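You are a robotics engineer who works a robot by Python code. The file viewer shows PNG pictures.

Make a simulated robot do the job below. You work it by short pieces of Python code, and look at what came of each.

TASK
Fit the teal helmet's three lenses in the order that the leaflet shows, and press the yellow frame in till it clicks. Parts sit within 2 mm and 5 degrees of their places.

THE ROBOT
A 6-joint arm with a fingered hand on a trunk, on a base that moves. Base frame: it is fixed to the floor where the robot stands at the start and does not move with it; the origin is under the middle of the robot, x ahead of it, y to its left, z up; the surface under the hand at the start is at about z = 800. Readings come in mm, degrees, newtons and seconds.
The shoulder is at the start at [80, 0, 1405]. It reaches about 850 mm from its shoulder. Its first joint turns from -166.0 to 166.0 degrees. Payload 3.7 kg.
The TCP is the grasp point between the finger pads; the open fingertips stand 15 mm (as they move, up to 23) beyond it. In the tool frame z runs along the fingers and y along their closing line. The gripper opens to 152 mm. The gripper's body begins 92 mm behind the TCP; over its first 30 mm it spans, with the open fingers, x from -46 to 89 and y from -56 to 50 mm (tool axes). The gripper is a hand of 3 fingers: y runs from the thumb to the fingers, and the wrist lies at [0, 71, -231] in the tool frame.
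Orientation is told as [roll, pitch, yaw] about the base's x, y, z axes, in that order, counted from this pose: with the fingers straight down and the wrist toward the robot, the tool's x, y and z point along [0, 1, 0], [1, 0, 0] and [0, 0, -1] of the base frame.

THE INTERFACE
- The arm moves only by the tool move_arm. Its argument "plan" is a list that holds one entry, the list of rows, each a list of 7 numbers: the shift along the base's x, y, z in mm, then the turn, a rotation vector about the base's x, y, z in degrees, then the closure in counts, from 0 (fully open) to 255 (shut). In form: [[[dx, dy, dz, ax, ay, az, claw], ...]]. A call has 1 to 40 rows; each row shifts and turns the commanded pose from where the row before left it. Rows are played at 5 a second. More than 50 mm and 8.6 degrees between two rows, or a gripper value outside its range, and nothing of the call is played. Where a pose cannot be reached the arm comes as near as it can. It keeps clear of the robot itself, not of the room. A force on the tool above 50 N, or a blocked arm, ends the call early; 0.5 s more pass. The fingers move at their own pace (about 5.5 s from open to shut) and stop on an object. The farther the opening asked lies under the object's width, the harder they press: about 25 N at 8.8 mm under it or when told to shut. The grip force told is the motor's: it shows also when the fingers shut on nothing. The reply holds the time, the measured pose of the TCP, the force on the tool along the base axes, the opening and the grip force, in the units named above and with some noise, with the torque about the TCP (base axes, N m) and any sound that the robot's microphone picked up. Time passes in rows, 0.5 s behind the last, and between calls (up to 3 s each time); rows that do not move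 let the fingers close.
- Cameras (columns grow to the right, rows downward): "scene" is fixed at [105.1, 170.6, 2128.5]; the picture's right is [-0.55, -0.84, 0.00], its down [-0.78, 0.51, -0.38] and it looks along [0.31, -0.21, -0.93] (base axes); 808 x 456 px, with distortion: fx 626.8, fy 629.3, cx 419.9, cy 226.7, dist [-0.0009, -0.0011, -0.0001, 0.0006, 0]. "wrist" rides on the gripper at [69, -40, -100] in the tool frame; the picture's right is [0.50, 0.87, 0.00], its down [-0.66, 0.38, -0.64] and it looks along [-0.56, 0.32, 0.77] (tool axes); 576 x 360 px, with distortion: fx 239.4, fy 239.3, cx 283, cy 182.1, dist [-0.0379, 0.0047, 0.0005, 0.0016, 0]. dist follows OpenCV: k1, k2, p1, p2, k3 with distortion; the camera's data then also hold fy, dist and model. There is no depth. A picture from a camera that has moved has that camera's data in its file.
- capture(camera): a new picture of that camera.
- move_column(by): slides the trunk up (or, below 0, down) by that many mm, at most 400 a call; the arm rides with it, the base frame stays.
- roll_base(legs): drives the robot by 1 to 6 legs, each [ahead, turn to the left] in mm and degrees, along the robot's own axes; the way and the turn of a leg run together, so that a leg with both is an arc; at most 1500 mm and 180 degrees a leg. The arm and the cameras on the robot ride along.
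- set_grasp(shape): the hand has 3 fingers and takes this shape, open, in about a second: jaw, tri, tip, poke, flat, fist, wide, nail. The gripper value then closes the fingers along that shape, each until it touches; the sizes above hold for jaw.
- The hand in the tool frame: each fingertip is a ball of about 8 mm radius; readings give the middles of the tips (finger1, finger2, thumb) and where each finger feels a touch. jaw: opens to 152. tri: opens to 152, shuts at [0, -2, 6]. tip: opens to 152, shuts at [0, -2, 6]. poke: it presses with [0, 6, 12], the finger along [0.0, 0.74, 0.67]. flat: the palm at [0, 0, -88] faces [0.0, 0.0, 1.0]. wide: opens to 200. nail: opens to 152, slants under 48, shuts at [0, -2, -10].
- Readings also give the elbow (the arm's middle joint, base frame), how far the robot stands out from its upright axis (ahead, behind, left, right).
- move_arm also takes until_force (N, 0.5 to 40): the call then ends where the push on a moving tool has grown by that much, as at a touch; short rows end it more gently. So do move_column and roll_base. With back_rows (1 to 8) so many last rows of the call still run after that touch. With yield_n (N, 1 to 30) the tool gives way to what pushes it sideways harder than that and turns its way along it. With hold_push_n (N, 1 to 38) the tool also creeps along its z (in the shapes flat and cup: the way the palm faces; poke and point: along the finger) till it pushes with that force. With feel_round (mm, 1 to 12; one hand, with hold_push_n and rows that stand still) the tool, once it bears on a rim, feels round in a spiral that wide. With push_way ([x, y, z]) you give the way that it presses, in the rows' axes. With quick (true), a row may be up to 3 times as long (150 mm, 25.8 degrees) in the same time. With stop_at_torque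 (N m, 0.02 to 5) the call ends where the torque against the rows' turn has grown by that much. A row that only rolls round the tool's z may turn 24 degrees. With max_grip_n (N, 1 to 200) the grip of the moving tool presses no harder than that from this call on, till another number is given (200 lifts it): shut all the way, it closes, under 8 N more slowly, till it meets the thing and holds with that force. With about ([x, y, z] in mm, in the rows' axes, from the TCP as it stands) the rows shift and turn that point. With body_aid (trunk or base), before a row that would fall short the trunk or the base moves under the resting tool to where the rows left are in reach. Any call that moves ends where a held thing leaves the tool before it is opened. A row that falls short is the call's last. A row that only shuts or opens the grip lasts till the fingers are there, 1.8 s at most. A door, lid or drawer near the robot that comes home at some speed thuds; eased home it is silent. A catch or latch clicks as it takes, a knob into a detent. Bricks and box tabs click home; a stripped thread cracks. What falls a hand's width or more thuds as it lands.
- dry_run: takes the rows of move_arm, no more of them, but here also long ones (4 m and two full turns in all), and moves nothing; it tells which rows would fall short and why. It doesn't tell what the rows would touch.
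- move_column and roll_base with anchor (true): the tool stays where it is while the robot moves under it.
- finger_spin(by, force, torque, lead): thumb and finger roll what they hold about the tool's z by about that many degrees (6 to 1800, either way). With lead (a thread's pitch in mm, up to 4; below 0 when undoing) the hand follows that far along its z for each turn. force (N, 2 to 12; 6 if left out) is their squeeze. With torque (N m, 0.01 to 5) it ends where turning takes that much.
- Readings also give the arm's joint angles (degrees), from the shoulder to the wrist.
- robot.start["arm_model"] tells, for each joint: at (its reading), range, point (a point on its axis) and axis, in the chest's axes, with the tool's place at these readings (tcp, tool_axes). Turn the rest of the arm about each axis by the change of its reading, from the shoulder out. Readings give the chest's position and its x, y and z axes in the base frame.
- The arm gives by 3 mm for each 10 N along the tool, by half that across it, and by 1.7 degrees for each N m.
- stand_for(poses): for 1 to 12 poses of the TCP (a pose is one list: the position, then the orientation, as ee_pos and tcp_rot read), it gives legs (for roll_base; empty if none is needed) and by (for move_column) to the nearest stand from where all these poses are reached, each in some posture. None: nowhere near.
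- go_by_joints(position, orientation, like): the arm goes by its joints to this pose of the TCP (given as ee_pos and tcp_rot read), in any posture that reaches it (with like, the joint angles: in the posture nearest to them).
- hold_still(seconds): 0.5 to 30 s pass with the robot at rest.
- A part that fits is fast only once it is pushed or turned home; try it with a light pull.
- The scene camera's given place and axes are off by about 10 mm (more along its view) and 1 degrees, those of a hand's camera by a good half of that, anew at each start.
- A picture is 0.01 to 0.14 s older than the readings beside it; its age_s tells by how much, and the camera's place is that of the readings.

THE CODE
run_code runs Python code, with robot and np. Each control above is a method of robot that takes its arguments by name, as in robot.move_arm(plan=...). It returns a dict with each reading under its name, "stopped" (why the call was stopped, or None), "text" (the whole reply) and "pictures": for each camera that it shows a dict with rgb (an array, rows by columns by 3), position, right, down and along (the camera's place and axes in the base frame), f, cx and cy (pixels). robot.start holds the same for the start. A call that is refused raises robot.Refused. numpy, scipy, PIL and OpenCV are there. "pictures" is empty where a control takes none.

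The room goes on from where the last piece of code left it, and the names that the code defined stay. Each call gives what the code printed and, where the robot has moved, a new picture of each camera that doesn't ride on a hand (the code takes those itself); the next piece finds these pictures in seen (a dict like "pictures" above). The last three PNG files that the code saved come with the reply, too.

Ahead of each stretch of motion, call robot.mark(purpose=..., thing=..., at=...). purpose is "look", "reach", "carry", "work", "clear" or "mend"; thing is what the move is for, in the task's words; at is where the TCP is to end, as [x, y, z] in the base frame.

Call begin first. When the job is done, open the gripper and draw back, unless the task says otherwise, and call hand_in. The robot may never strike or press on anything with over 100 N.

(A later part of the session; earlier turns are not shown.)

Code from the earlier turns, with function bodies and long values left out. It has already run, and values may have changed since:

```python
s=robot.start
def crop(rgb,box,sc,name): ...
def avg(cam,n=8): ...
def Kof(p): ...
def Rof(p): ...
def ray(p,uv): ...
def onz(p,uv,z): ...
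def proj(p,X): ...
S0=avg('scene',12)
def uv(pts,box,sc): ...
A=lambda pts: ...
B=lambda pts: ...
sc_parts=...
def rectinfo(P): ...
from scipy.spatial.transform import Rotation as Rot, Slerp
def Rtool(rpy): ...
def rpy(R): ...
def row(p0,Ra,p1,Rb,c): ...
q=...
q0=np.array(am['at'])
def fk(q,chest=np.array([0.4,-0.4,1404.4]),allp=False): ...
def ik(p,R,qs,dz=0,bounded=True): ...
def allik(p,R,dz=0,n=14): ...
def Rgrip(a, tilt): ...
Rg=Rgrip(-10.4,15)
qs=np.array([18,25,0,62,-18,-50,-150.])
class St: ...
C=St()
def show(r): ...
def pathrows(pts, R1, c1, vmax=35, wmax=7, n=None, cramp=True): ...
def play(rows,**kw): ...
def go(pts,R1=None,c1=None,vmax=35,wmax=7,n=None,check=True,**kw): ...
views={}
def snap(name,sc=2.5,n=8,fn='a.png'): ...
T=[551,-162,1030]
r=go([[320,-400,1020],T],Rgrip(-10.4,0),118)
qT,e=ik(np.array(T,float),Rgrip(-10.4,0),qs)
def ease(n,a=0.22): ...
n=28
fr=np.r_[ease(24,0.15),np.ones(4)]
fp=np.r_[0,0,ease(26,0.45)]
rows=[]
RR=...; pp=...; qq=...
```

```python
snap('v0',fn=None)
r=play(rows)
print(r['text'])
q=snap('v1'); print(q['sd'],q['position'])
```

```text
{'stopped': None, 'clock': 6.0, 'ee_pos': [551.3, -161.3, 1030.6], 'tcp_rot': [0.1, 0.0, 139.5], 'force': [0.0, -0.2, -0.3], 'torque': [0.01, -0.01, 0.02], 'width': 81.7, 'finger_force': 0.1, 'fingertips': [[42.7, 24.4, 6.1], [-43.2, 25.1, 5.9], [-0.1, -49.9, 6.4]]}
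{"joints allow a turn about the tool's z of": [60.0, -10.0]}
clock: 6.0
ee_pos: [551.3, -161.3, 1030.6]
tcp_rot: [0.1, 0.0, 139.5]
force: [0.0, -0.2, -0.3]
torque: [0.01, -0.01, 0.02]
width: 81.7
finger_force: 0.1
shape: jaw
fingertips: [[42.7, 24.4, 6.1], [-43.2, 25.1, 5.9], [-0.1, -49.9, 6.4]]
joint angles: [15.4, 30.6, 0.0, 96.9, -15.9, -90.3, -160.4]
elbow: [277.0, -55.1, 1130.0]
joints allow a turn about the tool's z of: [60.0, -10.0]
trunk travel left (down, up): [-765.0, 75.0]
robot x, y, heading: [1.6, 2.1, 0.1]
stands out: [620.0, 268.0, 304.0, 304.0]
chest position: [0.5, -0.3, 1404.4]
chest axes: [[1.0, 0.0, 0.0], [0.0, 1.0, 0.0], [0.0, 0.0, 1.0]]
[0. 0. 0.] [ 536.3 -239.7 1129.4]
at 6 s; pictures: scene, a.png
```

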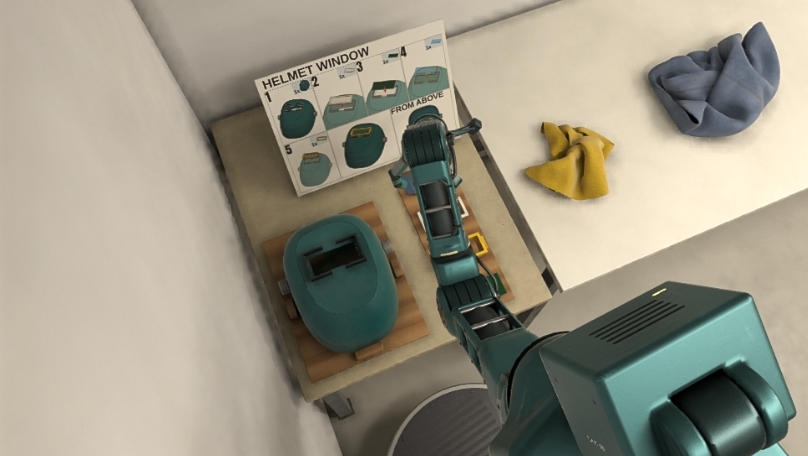

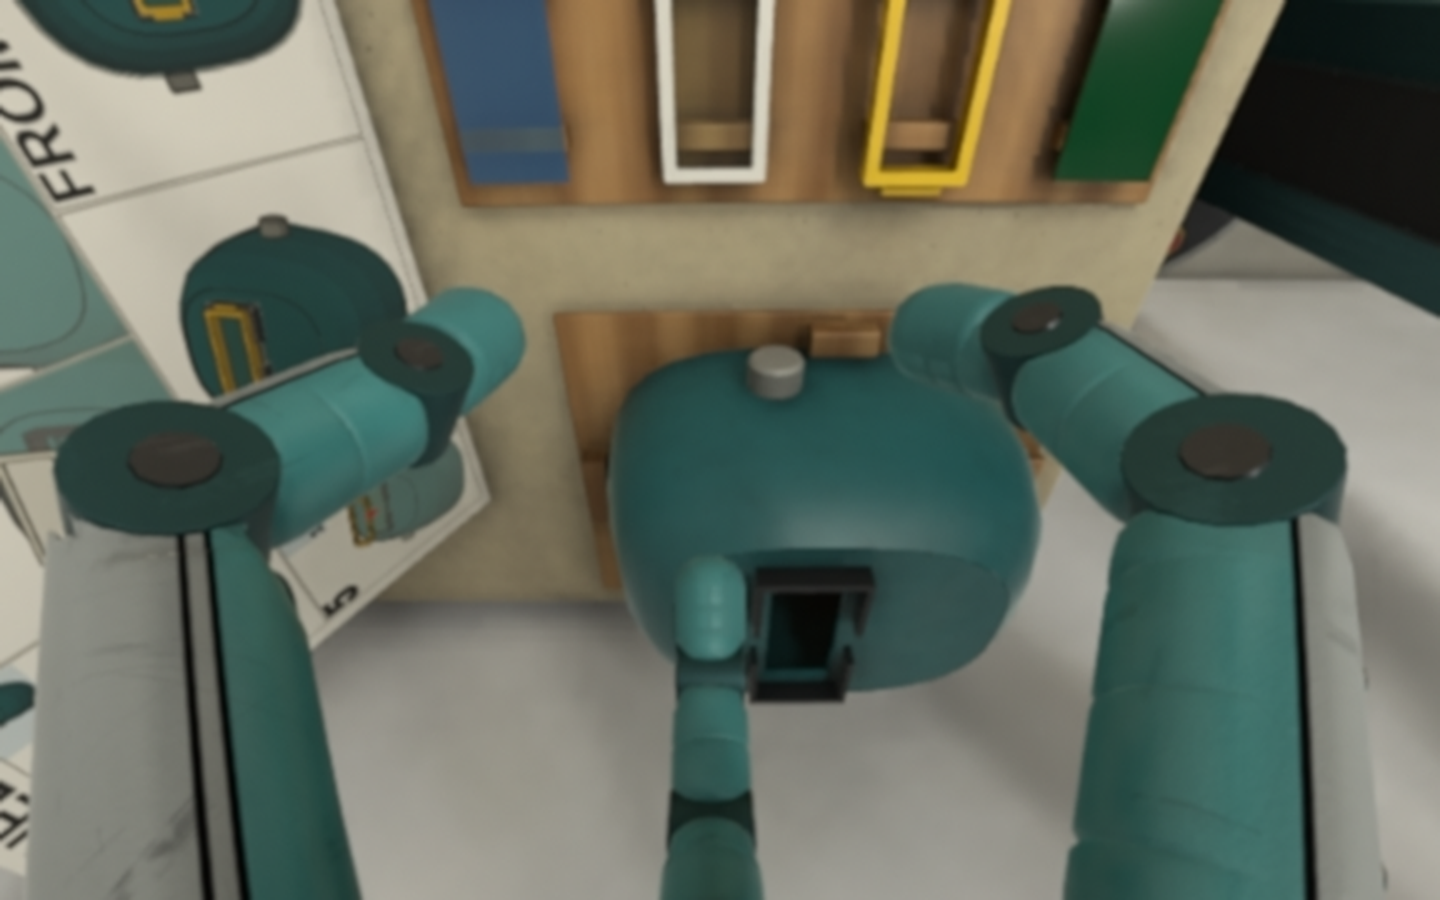

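```python
def tri(obs):
    M=np.zeros((3,3));b=np.zeros(3);L=[]
    for p,u in obs:
        d=ray(p,u)[0];Pm=np.eye(3)-np.outer(d,d);M+=Pm;b+=Pm@p['position'];L.append((Pm,p['position']))
    X=np.linalg.solve(M,b);return X,[round(np.linalg.norm(Pm@(X-o)),1) for Pm,o in L]
v1=views['v1'];W=lambda pts: uv(pts,(0,0),2.5)
pairs={'blue':([470,183],[569,183]),'white':([664,184],[767,183]),'yellow':([864,186],[967,186]),'green':([1056,179],[1151,180]),'board':([462,207],[1146,204]),'pocket':([751,702],[845,701])}
for k,(a,b) in pairs.items():
    print(k,*tri([(S0,sc_parts[k][0]),(v1,W(a))]),*tri([(S0,sc_parts[k][3]),(v1,W(b))]))
print(proj(v1,[np.array(r['ee_pos'])+Rtool(r['tcp_rot'])@t for t in r['fingertips']])*2.5+1.25)
def cropg(q,box,sc,name,g=1.0):
    a=(255*(np.clip(q['rgbf'],0,255)/255)**g).astype(np.uint8); crop(a,box,sc,name)
cropg(v1,(280,210,370,295),12,'a.png',0.6)
cropg(v1,(250,0,420,90),8,'b.png')
```

```text
blue [ 700.1 -166.   758.4] [np.float64(7.8), np.float64(7.8)] [ 640.6 -155.   770.2] [np.float64(9.8), np.float64(9.8)]
white [ 586.2 -145.7  784.8] [np.float64(11.3), np.float64(11.3)] [ 530.7 -136.6  793.4] [np.float64(12.2), np.float64(12.2)]
yellow [ 481.8 -129.   806.8] [np.float64(12.6), np.float64(12.6)] [ 429.9 -120.   809.9] [np.float64(12.9), np.float64(12.9)]
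green [ 382.1 -112.6  803.7] [np.float64(13.8), np.float64(13.8)] [ 333.1 -104.3  805.5] [np.float64(13.9), np.float64(13.9)]
board [ 716.4 -151.   744.4] [np.float64(7.2), np.float64(7.2)] [322.9 -85.8 790.8] [np.float64(13.8), np.float64(13.8)]
pocket [584.2 136.7 935.8] [np.float64(9.1), np.float64(9.1)] [523.8 146.6 936.7] [np.float64(9.9), np.float64(9.9)]
[[921.9 327.5]
 [704.9 574.1]
 [482.  326.3]]
at 6 s; pictures: a.png, b.png
```

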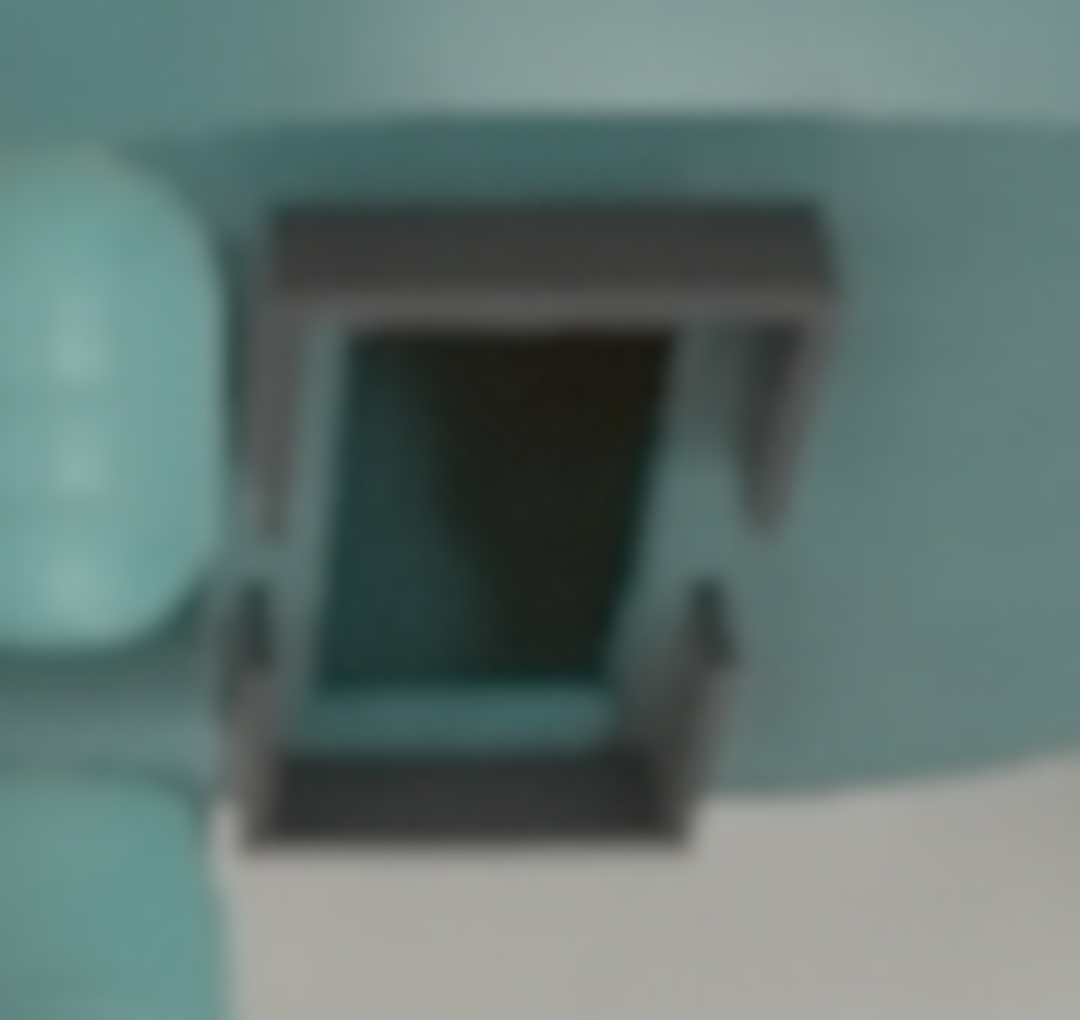

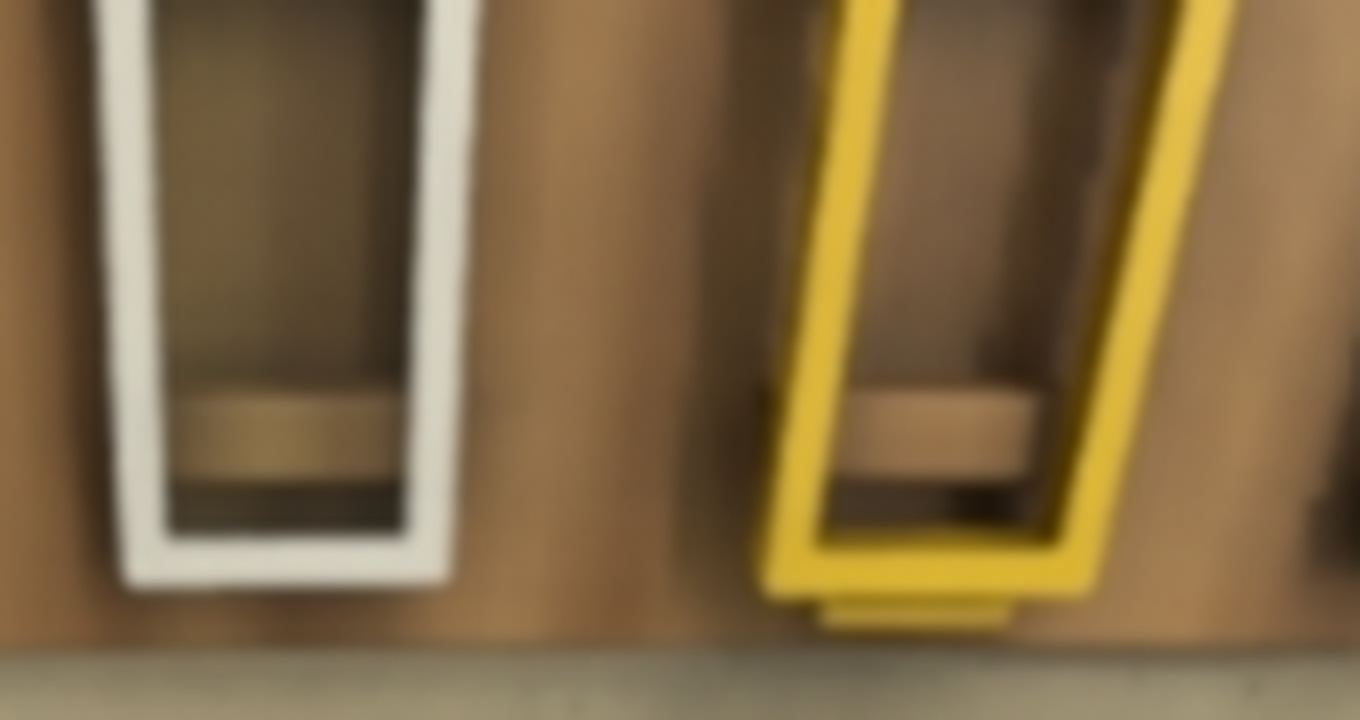

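```python
r=robot.move_column(by=-70); C.last=r; C.p=C.p+[0,0,-70]; show(r)
q=snap('v2')
```

```text
{'stopped': None, 'clock': 7.4, 'ee_pos': [551.2, -162.4, 960.5], 'tcp_rot': [0.0, 0.0, 139.5], 'force': [0.2, 0.0, -0.2], 'torque': [0.01, -0.03, -0.01], 'width': 81.7, 'finger_force': 0.1, 'fingertips': [[42.7, 24.4, 6.1], [-43.2, 25.1, 5.9], [-0.1, -49.9, 6.4]]}
at 7 s; pictures: scene, a.png
```

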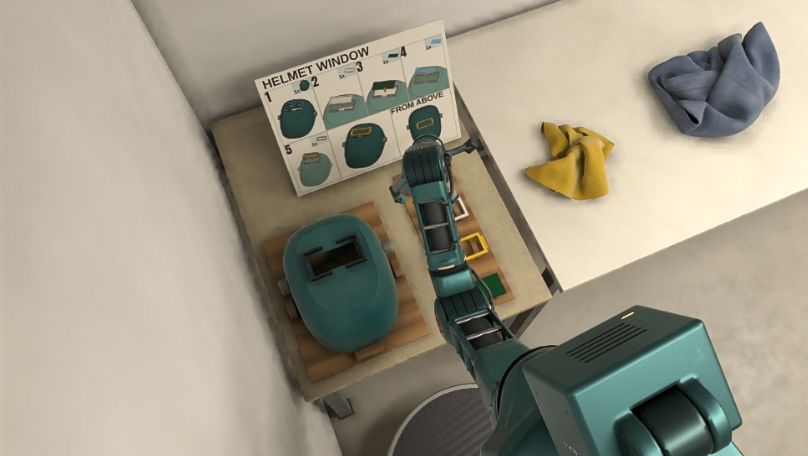

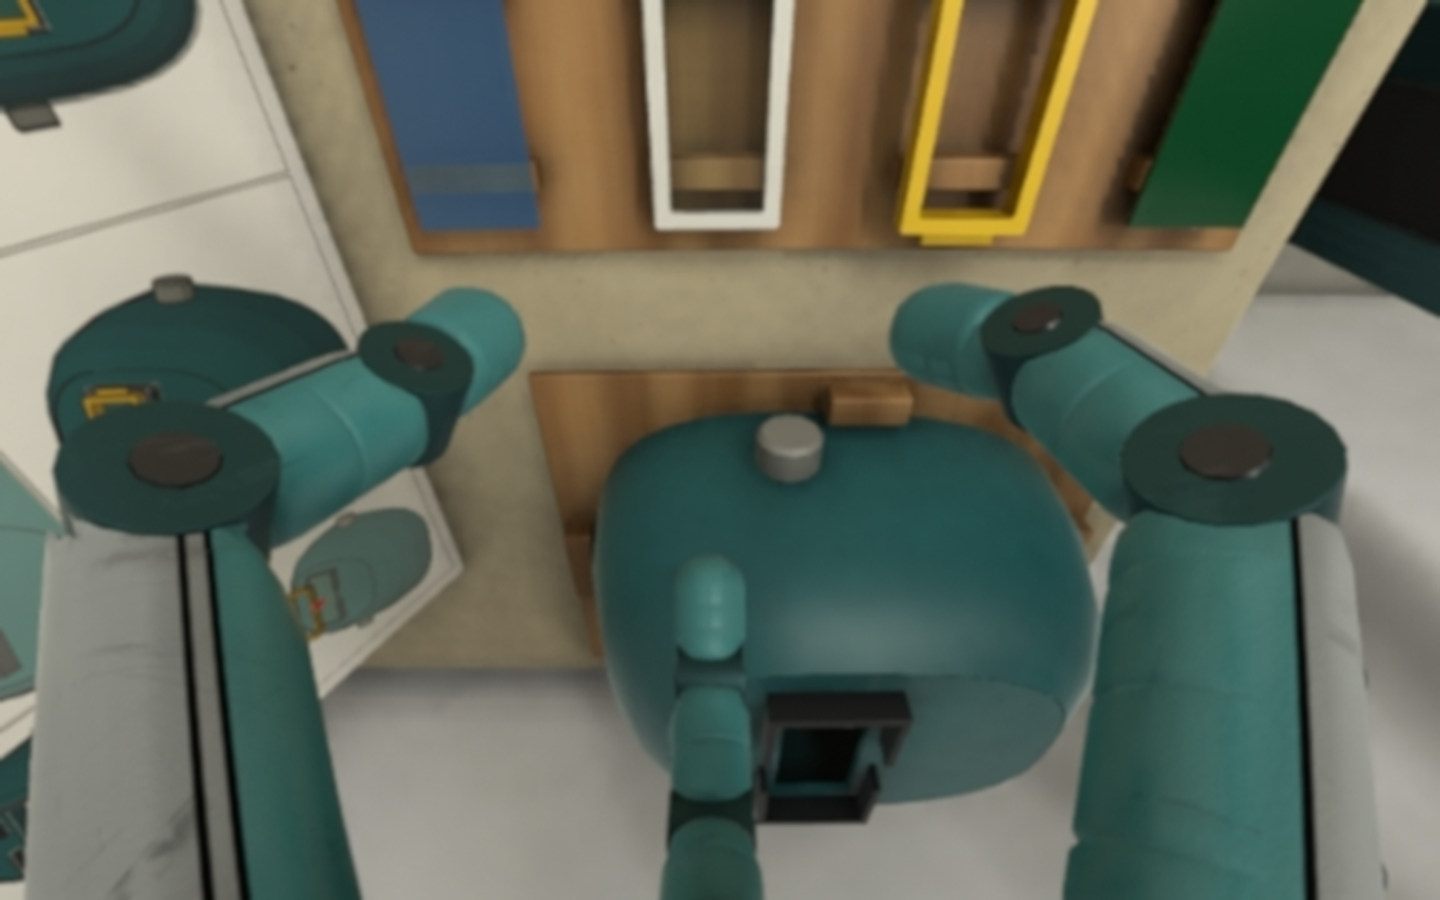

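```python
v2=views['v2']
pairs2={'blue':([422,230],[540,229]),'white':([655,230],[781,228]),'yellow':([899,235],[1026,235]),'green':([1131,225],[1244,226]),'board':([415,254],[1233,250]),'pocket':([757,824],[867,822])}
for k in pairs:
    print(k,*tri([(v1,W(pairs[k][0])),(v2,W(pairs2[k][0]))]),*tri([(v1,W(pairs[k][1])),(v2,W(pairs2[k][1]))]))
print(tri([(v1,W([757,568])),(v2,W([768,693]))]),tri([(v1,W([871,568])),(v2,W([905,692]))]),tri([(v1,W([875,584])),(v2,W([912,719]))]))
print(tri([(v1,W([555,313])),(v2,W([530,373]))]))
for v in (views['v0'],v1,v2):
    Rt=Rtool(v['read']['tcp_rot']); 
    with np.printoptions(precision=4): print(Rt.T@(v['position']-v['read']['ee_pos']), (Rof(v)@Rt).ravel())
print(robot.capture(camera='wrist')['text'])
cropg(v2,(130,100,230,200),10,'a.png',0.8)
cropg(v2,(345,100,445,200),10,'b.png',0.8)
cropg(v2,(285,265,375,340),12,'c.png',0.55)
```

```text
blue [ 666.5 -178.8  818.5] [np.float64(0.1), np.float64(0.1)] [ 617.8 -170.2  821.1] [np.float64(0.5), np.float64(0.5)]
white [ 572.7 -160.3  818.5] [np.float64(0.6), np.float64(0.6)] [ 522.  -147.9  806.9] [np.float64(0.4), np.float64(0.4)]
yellow [ 475.8 -141.4  819.7] [np.float64(0.7), np.float64(0.7)] [ 426.1 -133.6  822.3] [np.float64(0.4), np.float64(0.4)]
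green [ 377.  -125.3  810.5] [np.float64(0.5), np.float64(0.5)] [ 327.  -116.   808.7] [np.float64(0.6), np.float64(0.6)]
board [ 681.4 -166.   805.4] [np.float64(0.5), np.float64(0.5)] [318.4 -99.  796.8] [np.float64(0.3), np.float64(0.3)]
pocket [573.9 105.2 948.4] [np.float64(1.3), np.float64(1.3)] [517.2 117.9 947. ] [np.float64(1.0), np.float64(1.0)]
(array([554.9,  -0.9, 933.2]), [np.float64(0.6), np.float64(0.6)]) (array([497.6,  11.4, 932.2]), [np.float64(0.6), np.float64(0.6)]) (array([498.6,   5.1, 947.1]), [np.float64(0.6), np.float64(0.6)])
(array([653.9, -97.9, 804.7]), [np.float64(0.5), np.float64(0.5)])
[ 70.  -41.4 -99.6] [ 0.5003  0.8658  0.0011 -0.6628  0.3838 -0.6428 -0.557   0.3209  0.766 ]
[ 69.5299 -39.5106 -98.6788] [ 0.5024  0.8646 -0.0028 -0.6629  0.383  -0.6433 -0.5551  0.3251  0.7657]
[  67.8273  -38.9927 -101.2   ] [ 0.4996  0.8663 -0.0013 -0.6647  0.3824 -0.6419 -0.5555  0.3216  0.7668]
taken
at 7 s; pictures: a.png, b.png, c.png
```

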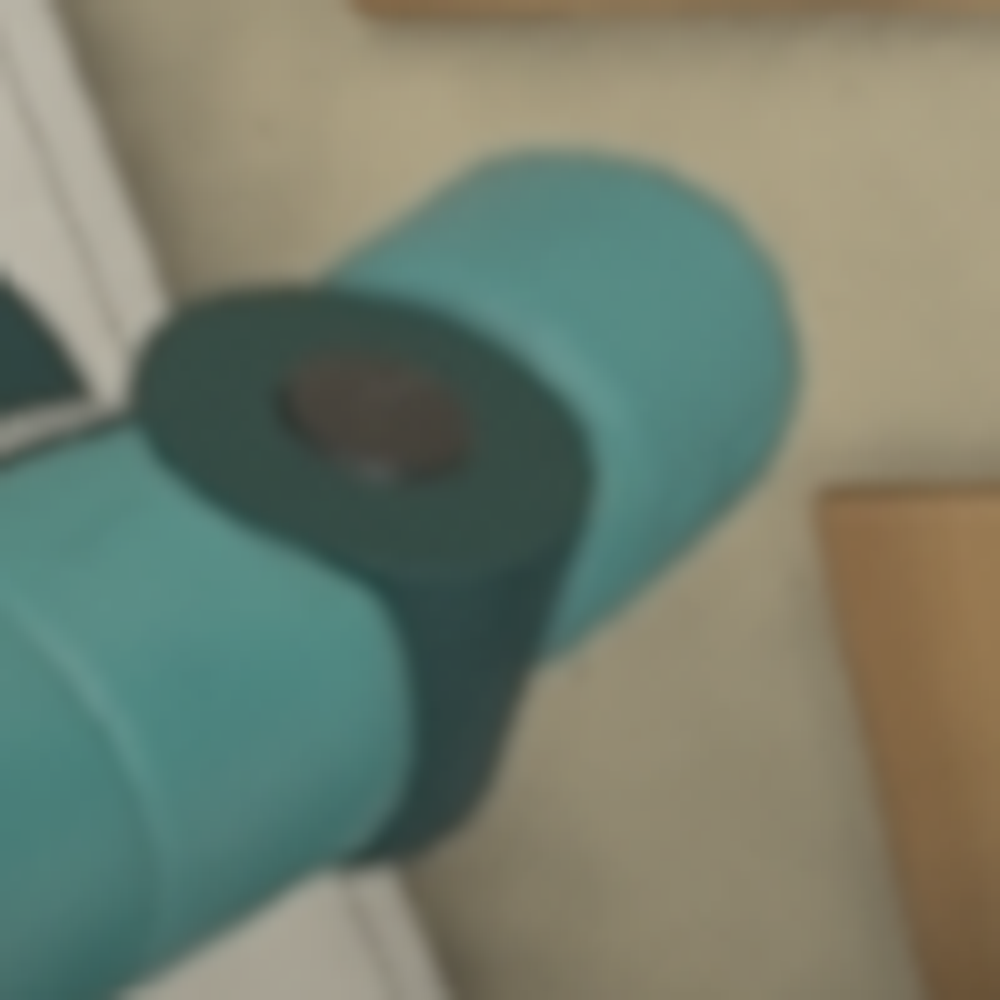

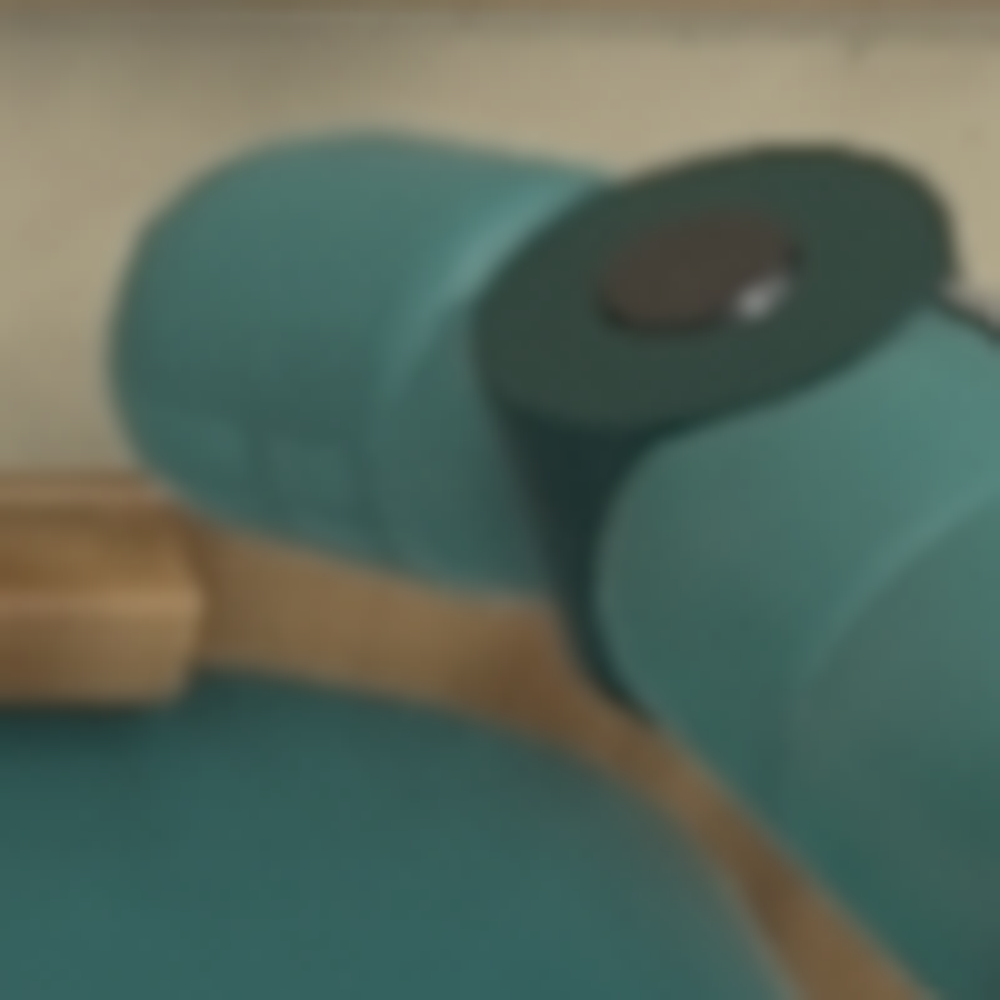

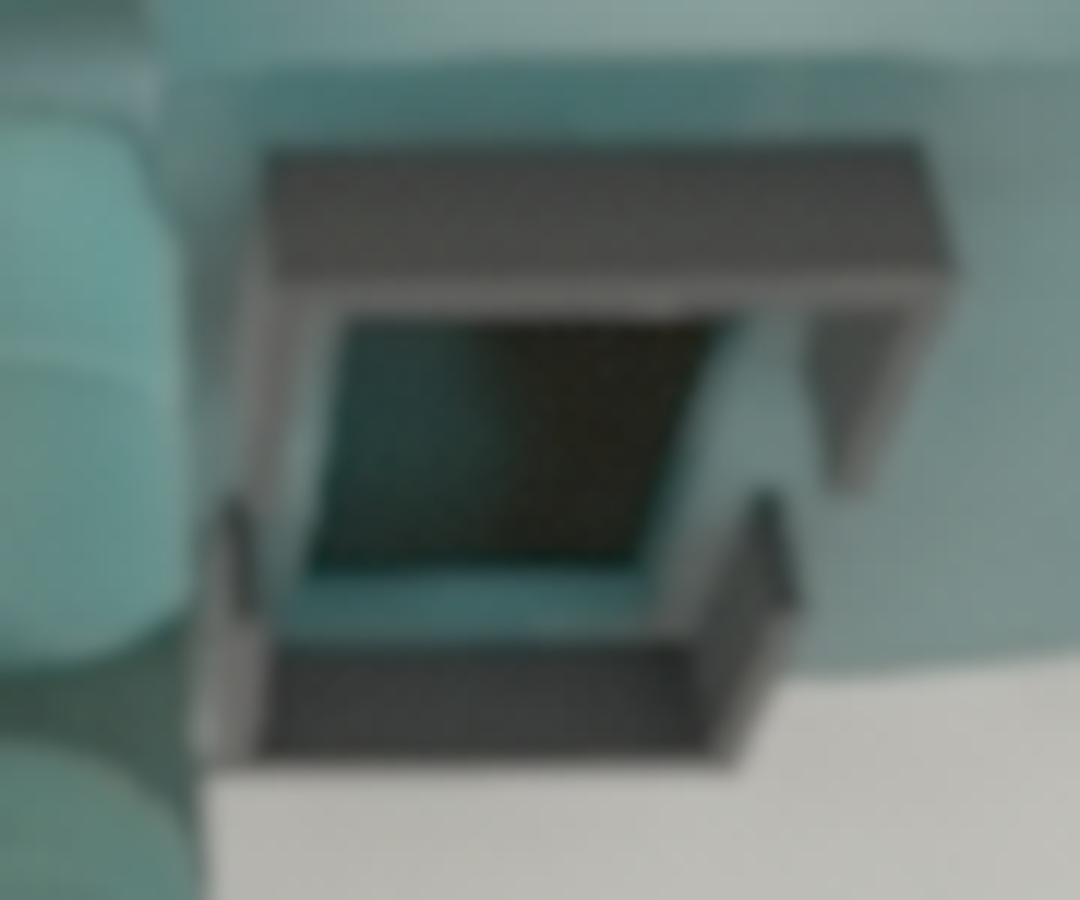

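```python
PP=np.array([16.6,-9.8,6.2])
def uvec(a): return np.array([np.cos(np.radians(a)),np.sin(np.radians(a)),0]),np.array([-np.sin(np.radians(a)),np.cos(np.radians(a)),0])
U,V=uvec(-10.4); Z=np.array([0,0,1.])
Rg=Rgrip(-10.4,20)
cw=np.array([538,-208,817.])
for P in (cw,cw+96*U,cw-200*U,[536,55,940],[536,45,990]):
    print(ik(np.array(P)-Rg@PP,Rg,qs,-70))
```

```text
(array([  30. ,   27.5,    0. ,   72.4,    9.3,  -67.2, -164.5]), np.float64(1.5898289756921067e-13))
(array([  26.5,   57.1,    0. ,   13.5,   10.9,  -37.5, -166.6]), np.float64(2.3781688085527564))
(array([  41.9,   -3. ,    0. ,  115.9,   13.6,  -82.4, -172. ]), np.float64(11.680242994915357))
(array([  -5.4,   24. ,    0. ,  106.8,  -11.1,  -98.3, -132.8]), np.float64(3.875366602499122e-11))
(array([  -4. ,   29. ,    0. ,  111.1,  -10.7, -107.3, -135.6]), np.float64(1.4345167329106888e-13))
at 7 s; pictures: none, as the robot has not moved
```

```python
for dz in (-70,-100,-140):
  for tilt in (10,12,14,16,18):
    Rg=Rgrip(-10.2,tilt);o=[]
    for P in (cw+96*U,cw-200*U,[536,45,975]):
        q,e=ik(np.array(P)-Rg@PP,Rg,qs,dz);o.append((q[[3,5,6]],round(float(e),1)))
    print(dz,tilt,o)
```

```text
-70 10 [(array([  31. ,  -44.6, -156.4]), 0.0), (array([ 119.1,  -77. , -172. ]), 1.4), (array([ 107. , -105.3, -138.7]), 0.0)]
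-70 12 [(array([  29. ,  -44. , -158.1]), 0.0), (array([ 118.6,  -78.1, -172. ]), 3.9), (array([ 107.7, -105.3, -138.1]), 0.0)]
-70 14 [(array([  26.2,  -43. , -159.9]), 0.0), (array([ 118.1,  -79.2, -172. ]), 6.3), (array([ 108.4, -105.2, -137.4]), 0.0)]
-70 16 [(array([  22.1,  -41.2, -161.9]), 0.0), (array([ 117.4,  -80.3, -172. ]), 8.5), (array([ 109. , -105.1, -136.7]), 0.0)]
-70 18 [(array([  13.5,  -37. , -164.8]), 0.4), (array([ 116.7,  -81.4, -172. ]), 10.5), (array([ 109.6, -104.8, -136. ]), 0.0)]
-100 10 [(array([  43.3,  -54.2, -157.5]), 0.0), (array([ 124.3,  -83.8, -171.9]), 0.0), (array([ 108.9, -110.2, -140.8]), 0.0)]
-100 12 [(array([  42.1,  -54. , -158.6]), 0.0), (array([ 123.7,  -84.9, -172. ]), 1.4), (array([ 109.7, -110.3, -140. ]), 0.0)]
-100 14 [(array([  40.7,  -53.8, -159.7]), 0.0), (array([ 123.1,  -85.9, -172. ]), 3.0), (array([ 110.3, -110.3, -139.1]), 0.0)]
-100 16 [(array([  39. ,  -53.4, -160.9]), 0.0), (array([ 122.4,  -86.9, -172. ]), 4.4), (array([ 111. , -110.2, -138.2]), 0.0)]
-100 18 [(array([  36.9,  -52.8, -162.1]), 0.0), (array([ 121.6,  -87.9, -172. ]), 5.6), (array([ 111.5, -110.1, -137.2]), 0.0)]
-140 10 [(array([  53.3,  -63.5, -158.3]), 0.0), (array([ 130.5,  -93.3, -171.2]), 0.0), (array([ 110.2, -115. , -143.4]), 5.4)]
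-140 12 [(array([  52.4,  -63.5, -158.9]), 0.0), (array([ 129.9,  -94.2, -171.3]), 0.0), (array([ 110.9, -115. , -142.3]), 6.2)]
-140 14 [(array([  51.3,  -63.4, -159.6]), 0.0), (array([ 129.1,  -95.1, -171.3]), 0.0), (array([ 111.6, -115. , -141.1]), 6.7)]
-140 16 [(array([  50. ,  -63.3, -160.2]), 0.0), (array([ 128.3,  -96. , -171.3]), 0.0), (array([ 112.2, -115. , -139.9]), 6.8)]
-140 18 [(array([  48.6,  -63. , -160.9]), 0.0), (array([ 127.4,  -96.8, -171.3]), 0.0), (array([ 112.8, -115. , -138.7]), 6.7)]
at 7 s; pictures: none, as the robot has not moved
```

```python
TILT=18
Rg=Rgrip(-10.4,TILT)
robot.mark(purpose='reach',thing='white-rimmed clear lens',at=[float(x) for x in cw-Rg@PP])
r=go([cw-30*V+55*Z-Rg@PP],Rg,128,vmax=20,wmax=4)
q=snap('v3')
```

```text
{'stopped': None, 'clock': 9.2, 'ee_pos': [535.7, -221.1, 883.8], 'tcp_rot': [-15.6, -8.8, 140.9], 'force': [0.5, 0.4, 0.5], 'torque': [0.01, 0.03, -0.01], 'width': 76.2, 'finger_force': 0.1, 'fingertips': [[39.8, 23.2, 5.5], [-39.9, 23.7, 6.7], [0.1, -45.9, 6.3]]}
{"joints allow a turn about the tool's z of": [110.0, 0.0]}
at 9 s; pictures: scene, a.png
```

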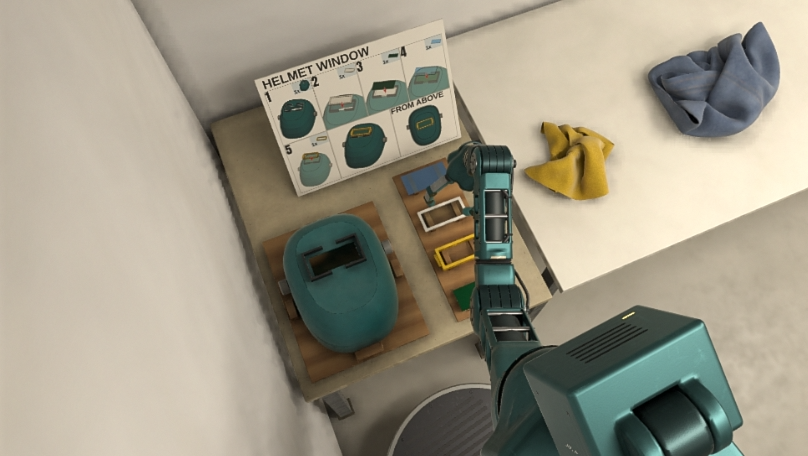

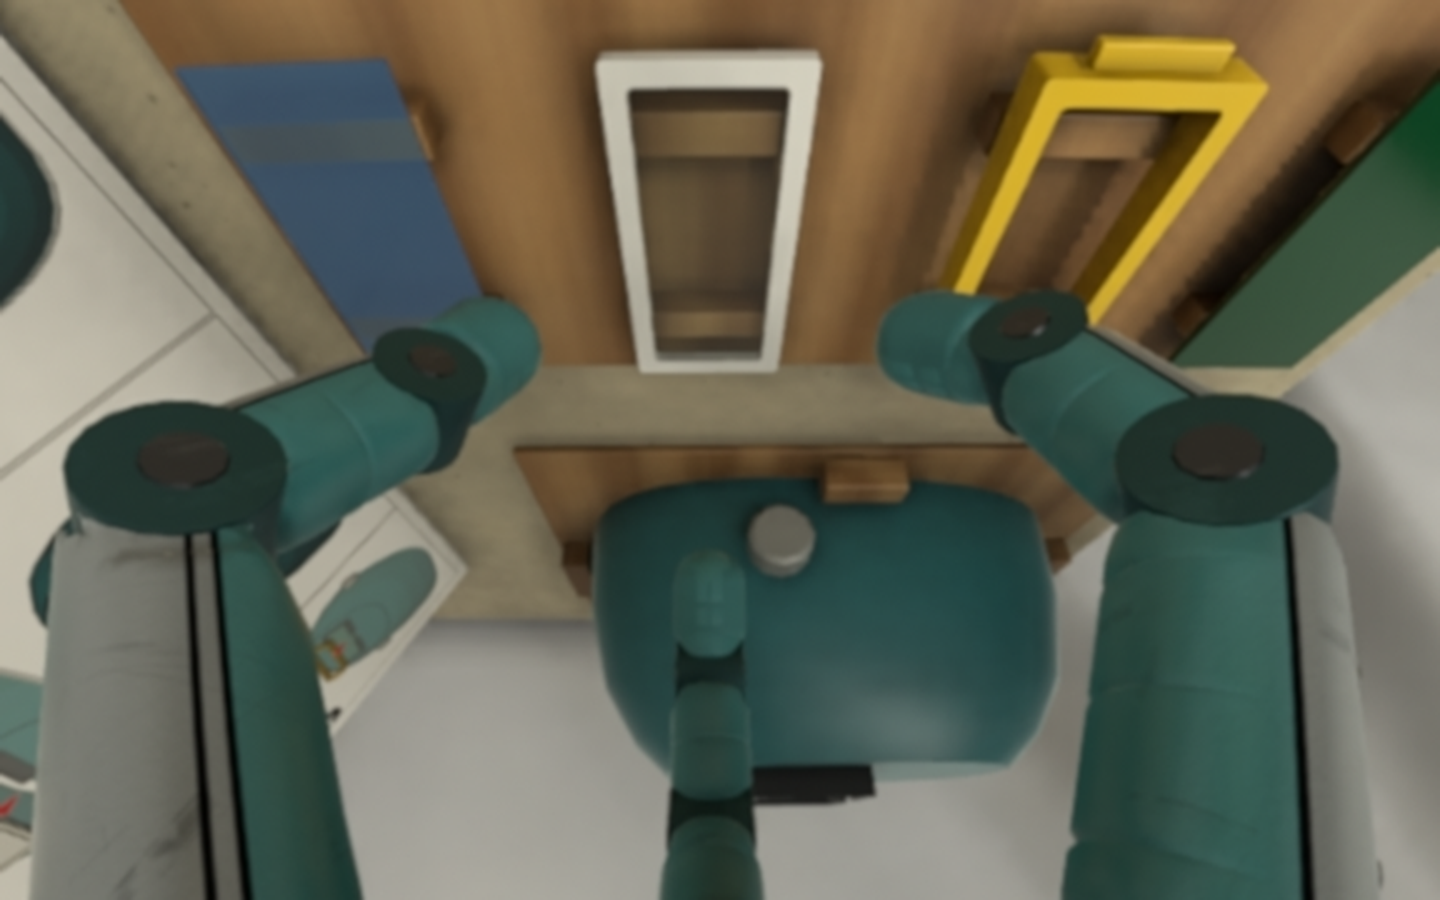

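```python
v3=views['v3']
cropg(v3,(225,10,345,160),8,'a.png',1.3)
cropg(v3,(365,5,576,160),6,'b.png',0.9)
cropg(views['v0'],(0,0,576,360),2.5,'c.png',1.0)
```

```text
at 9 s; pictures: a.png, b.png, c.png
```

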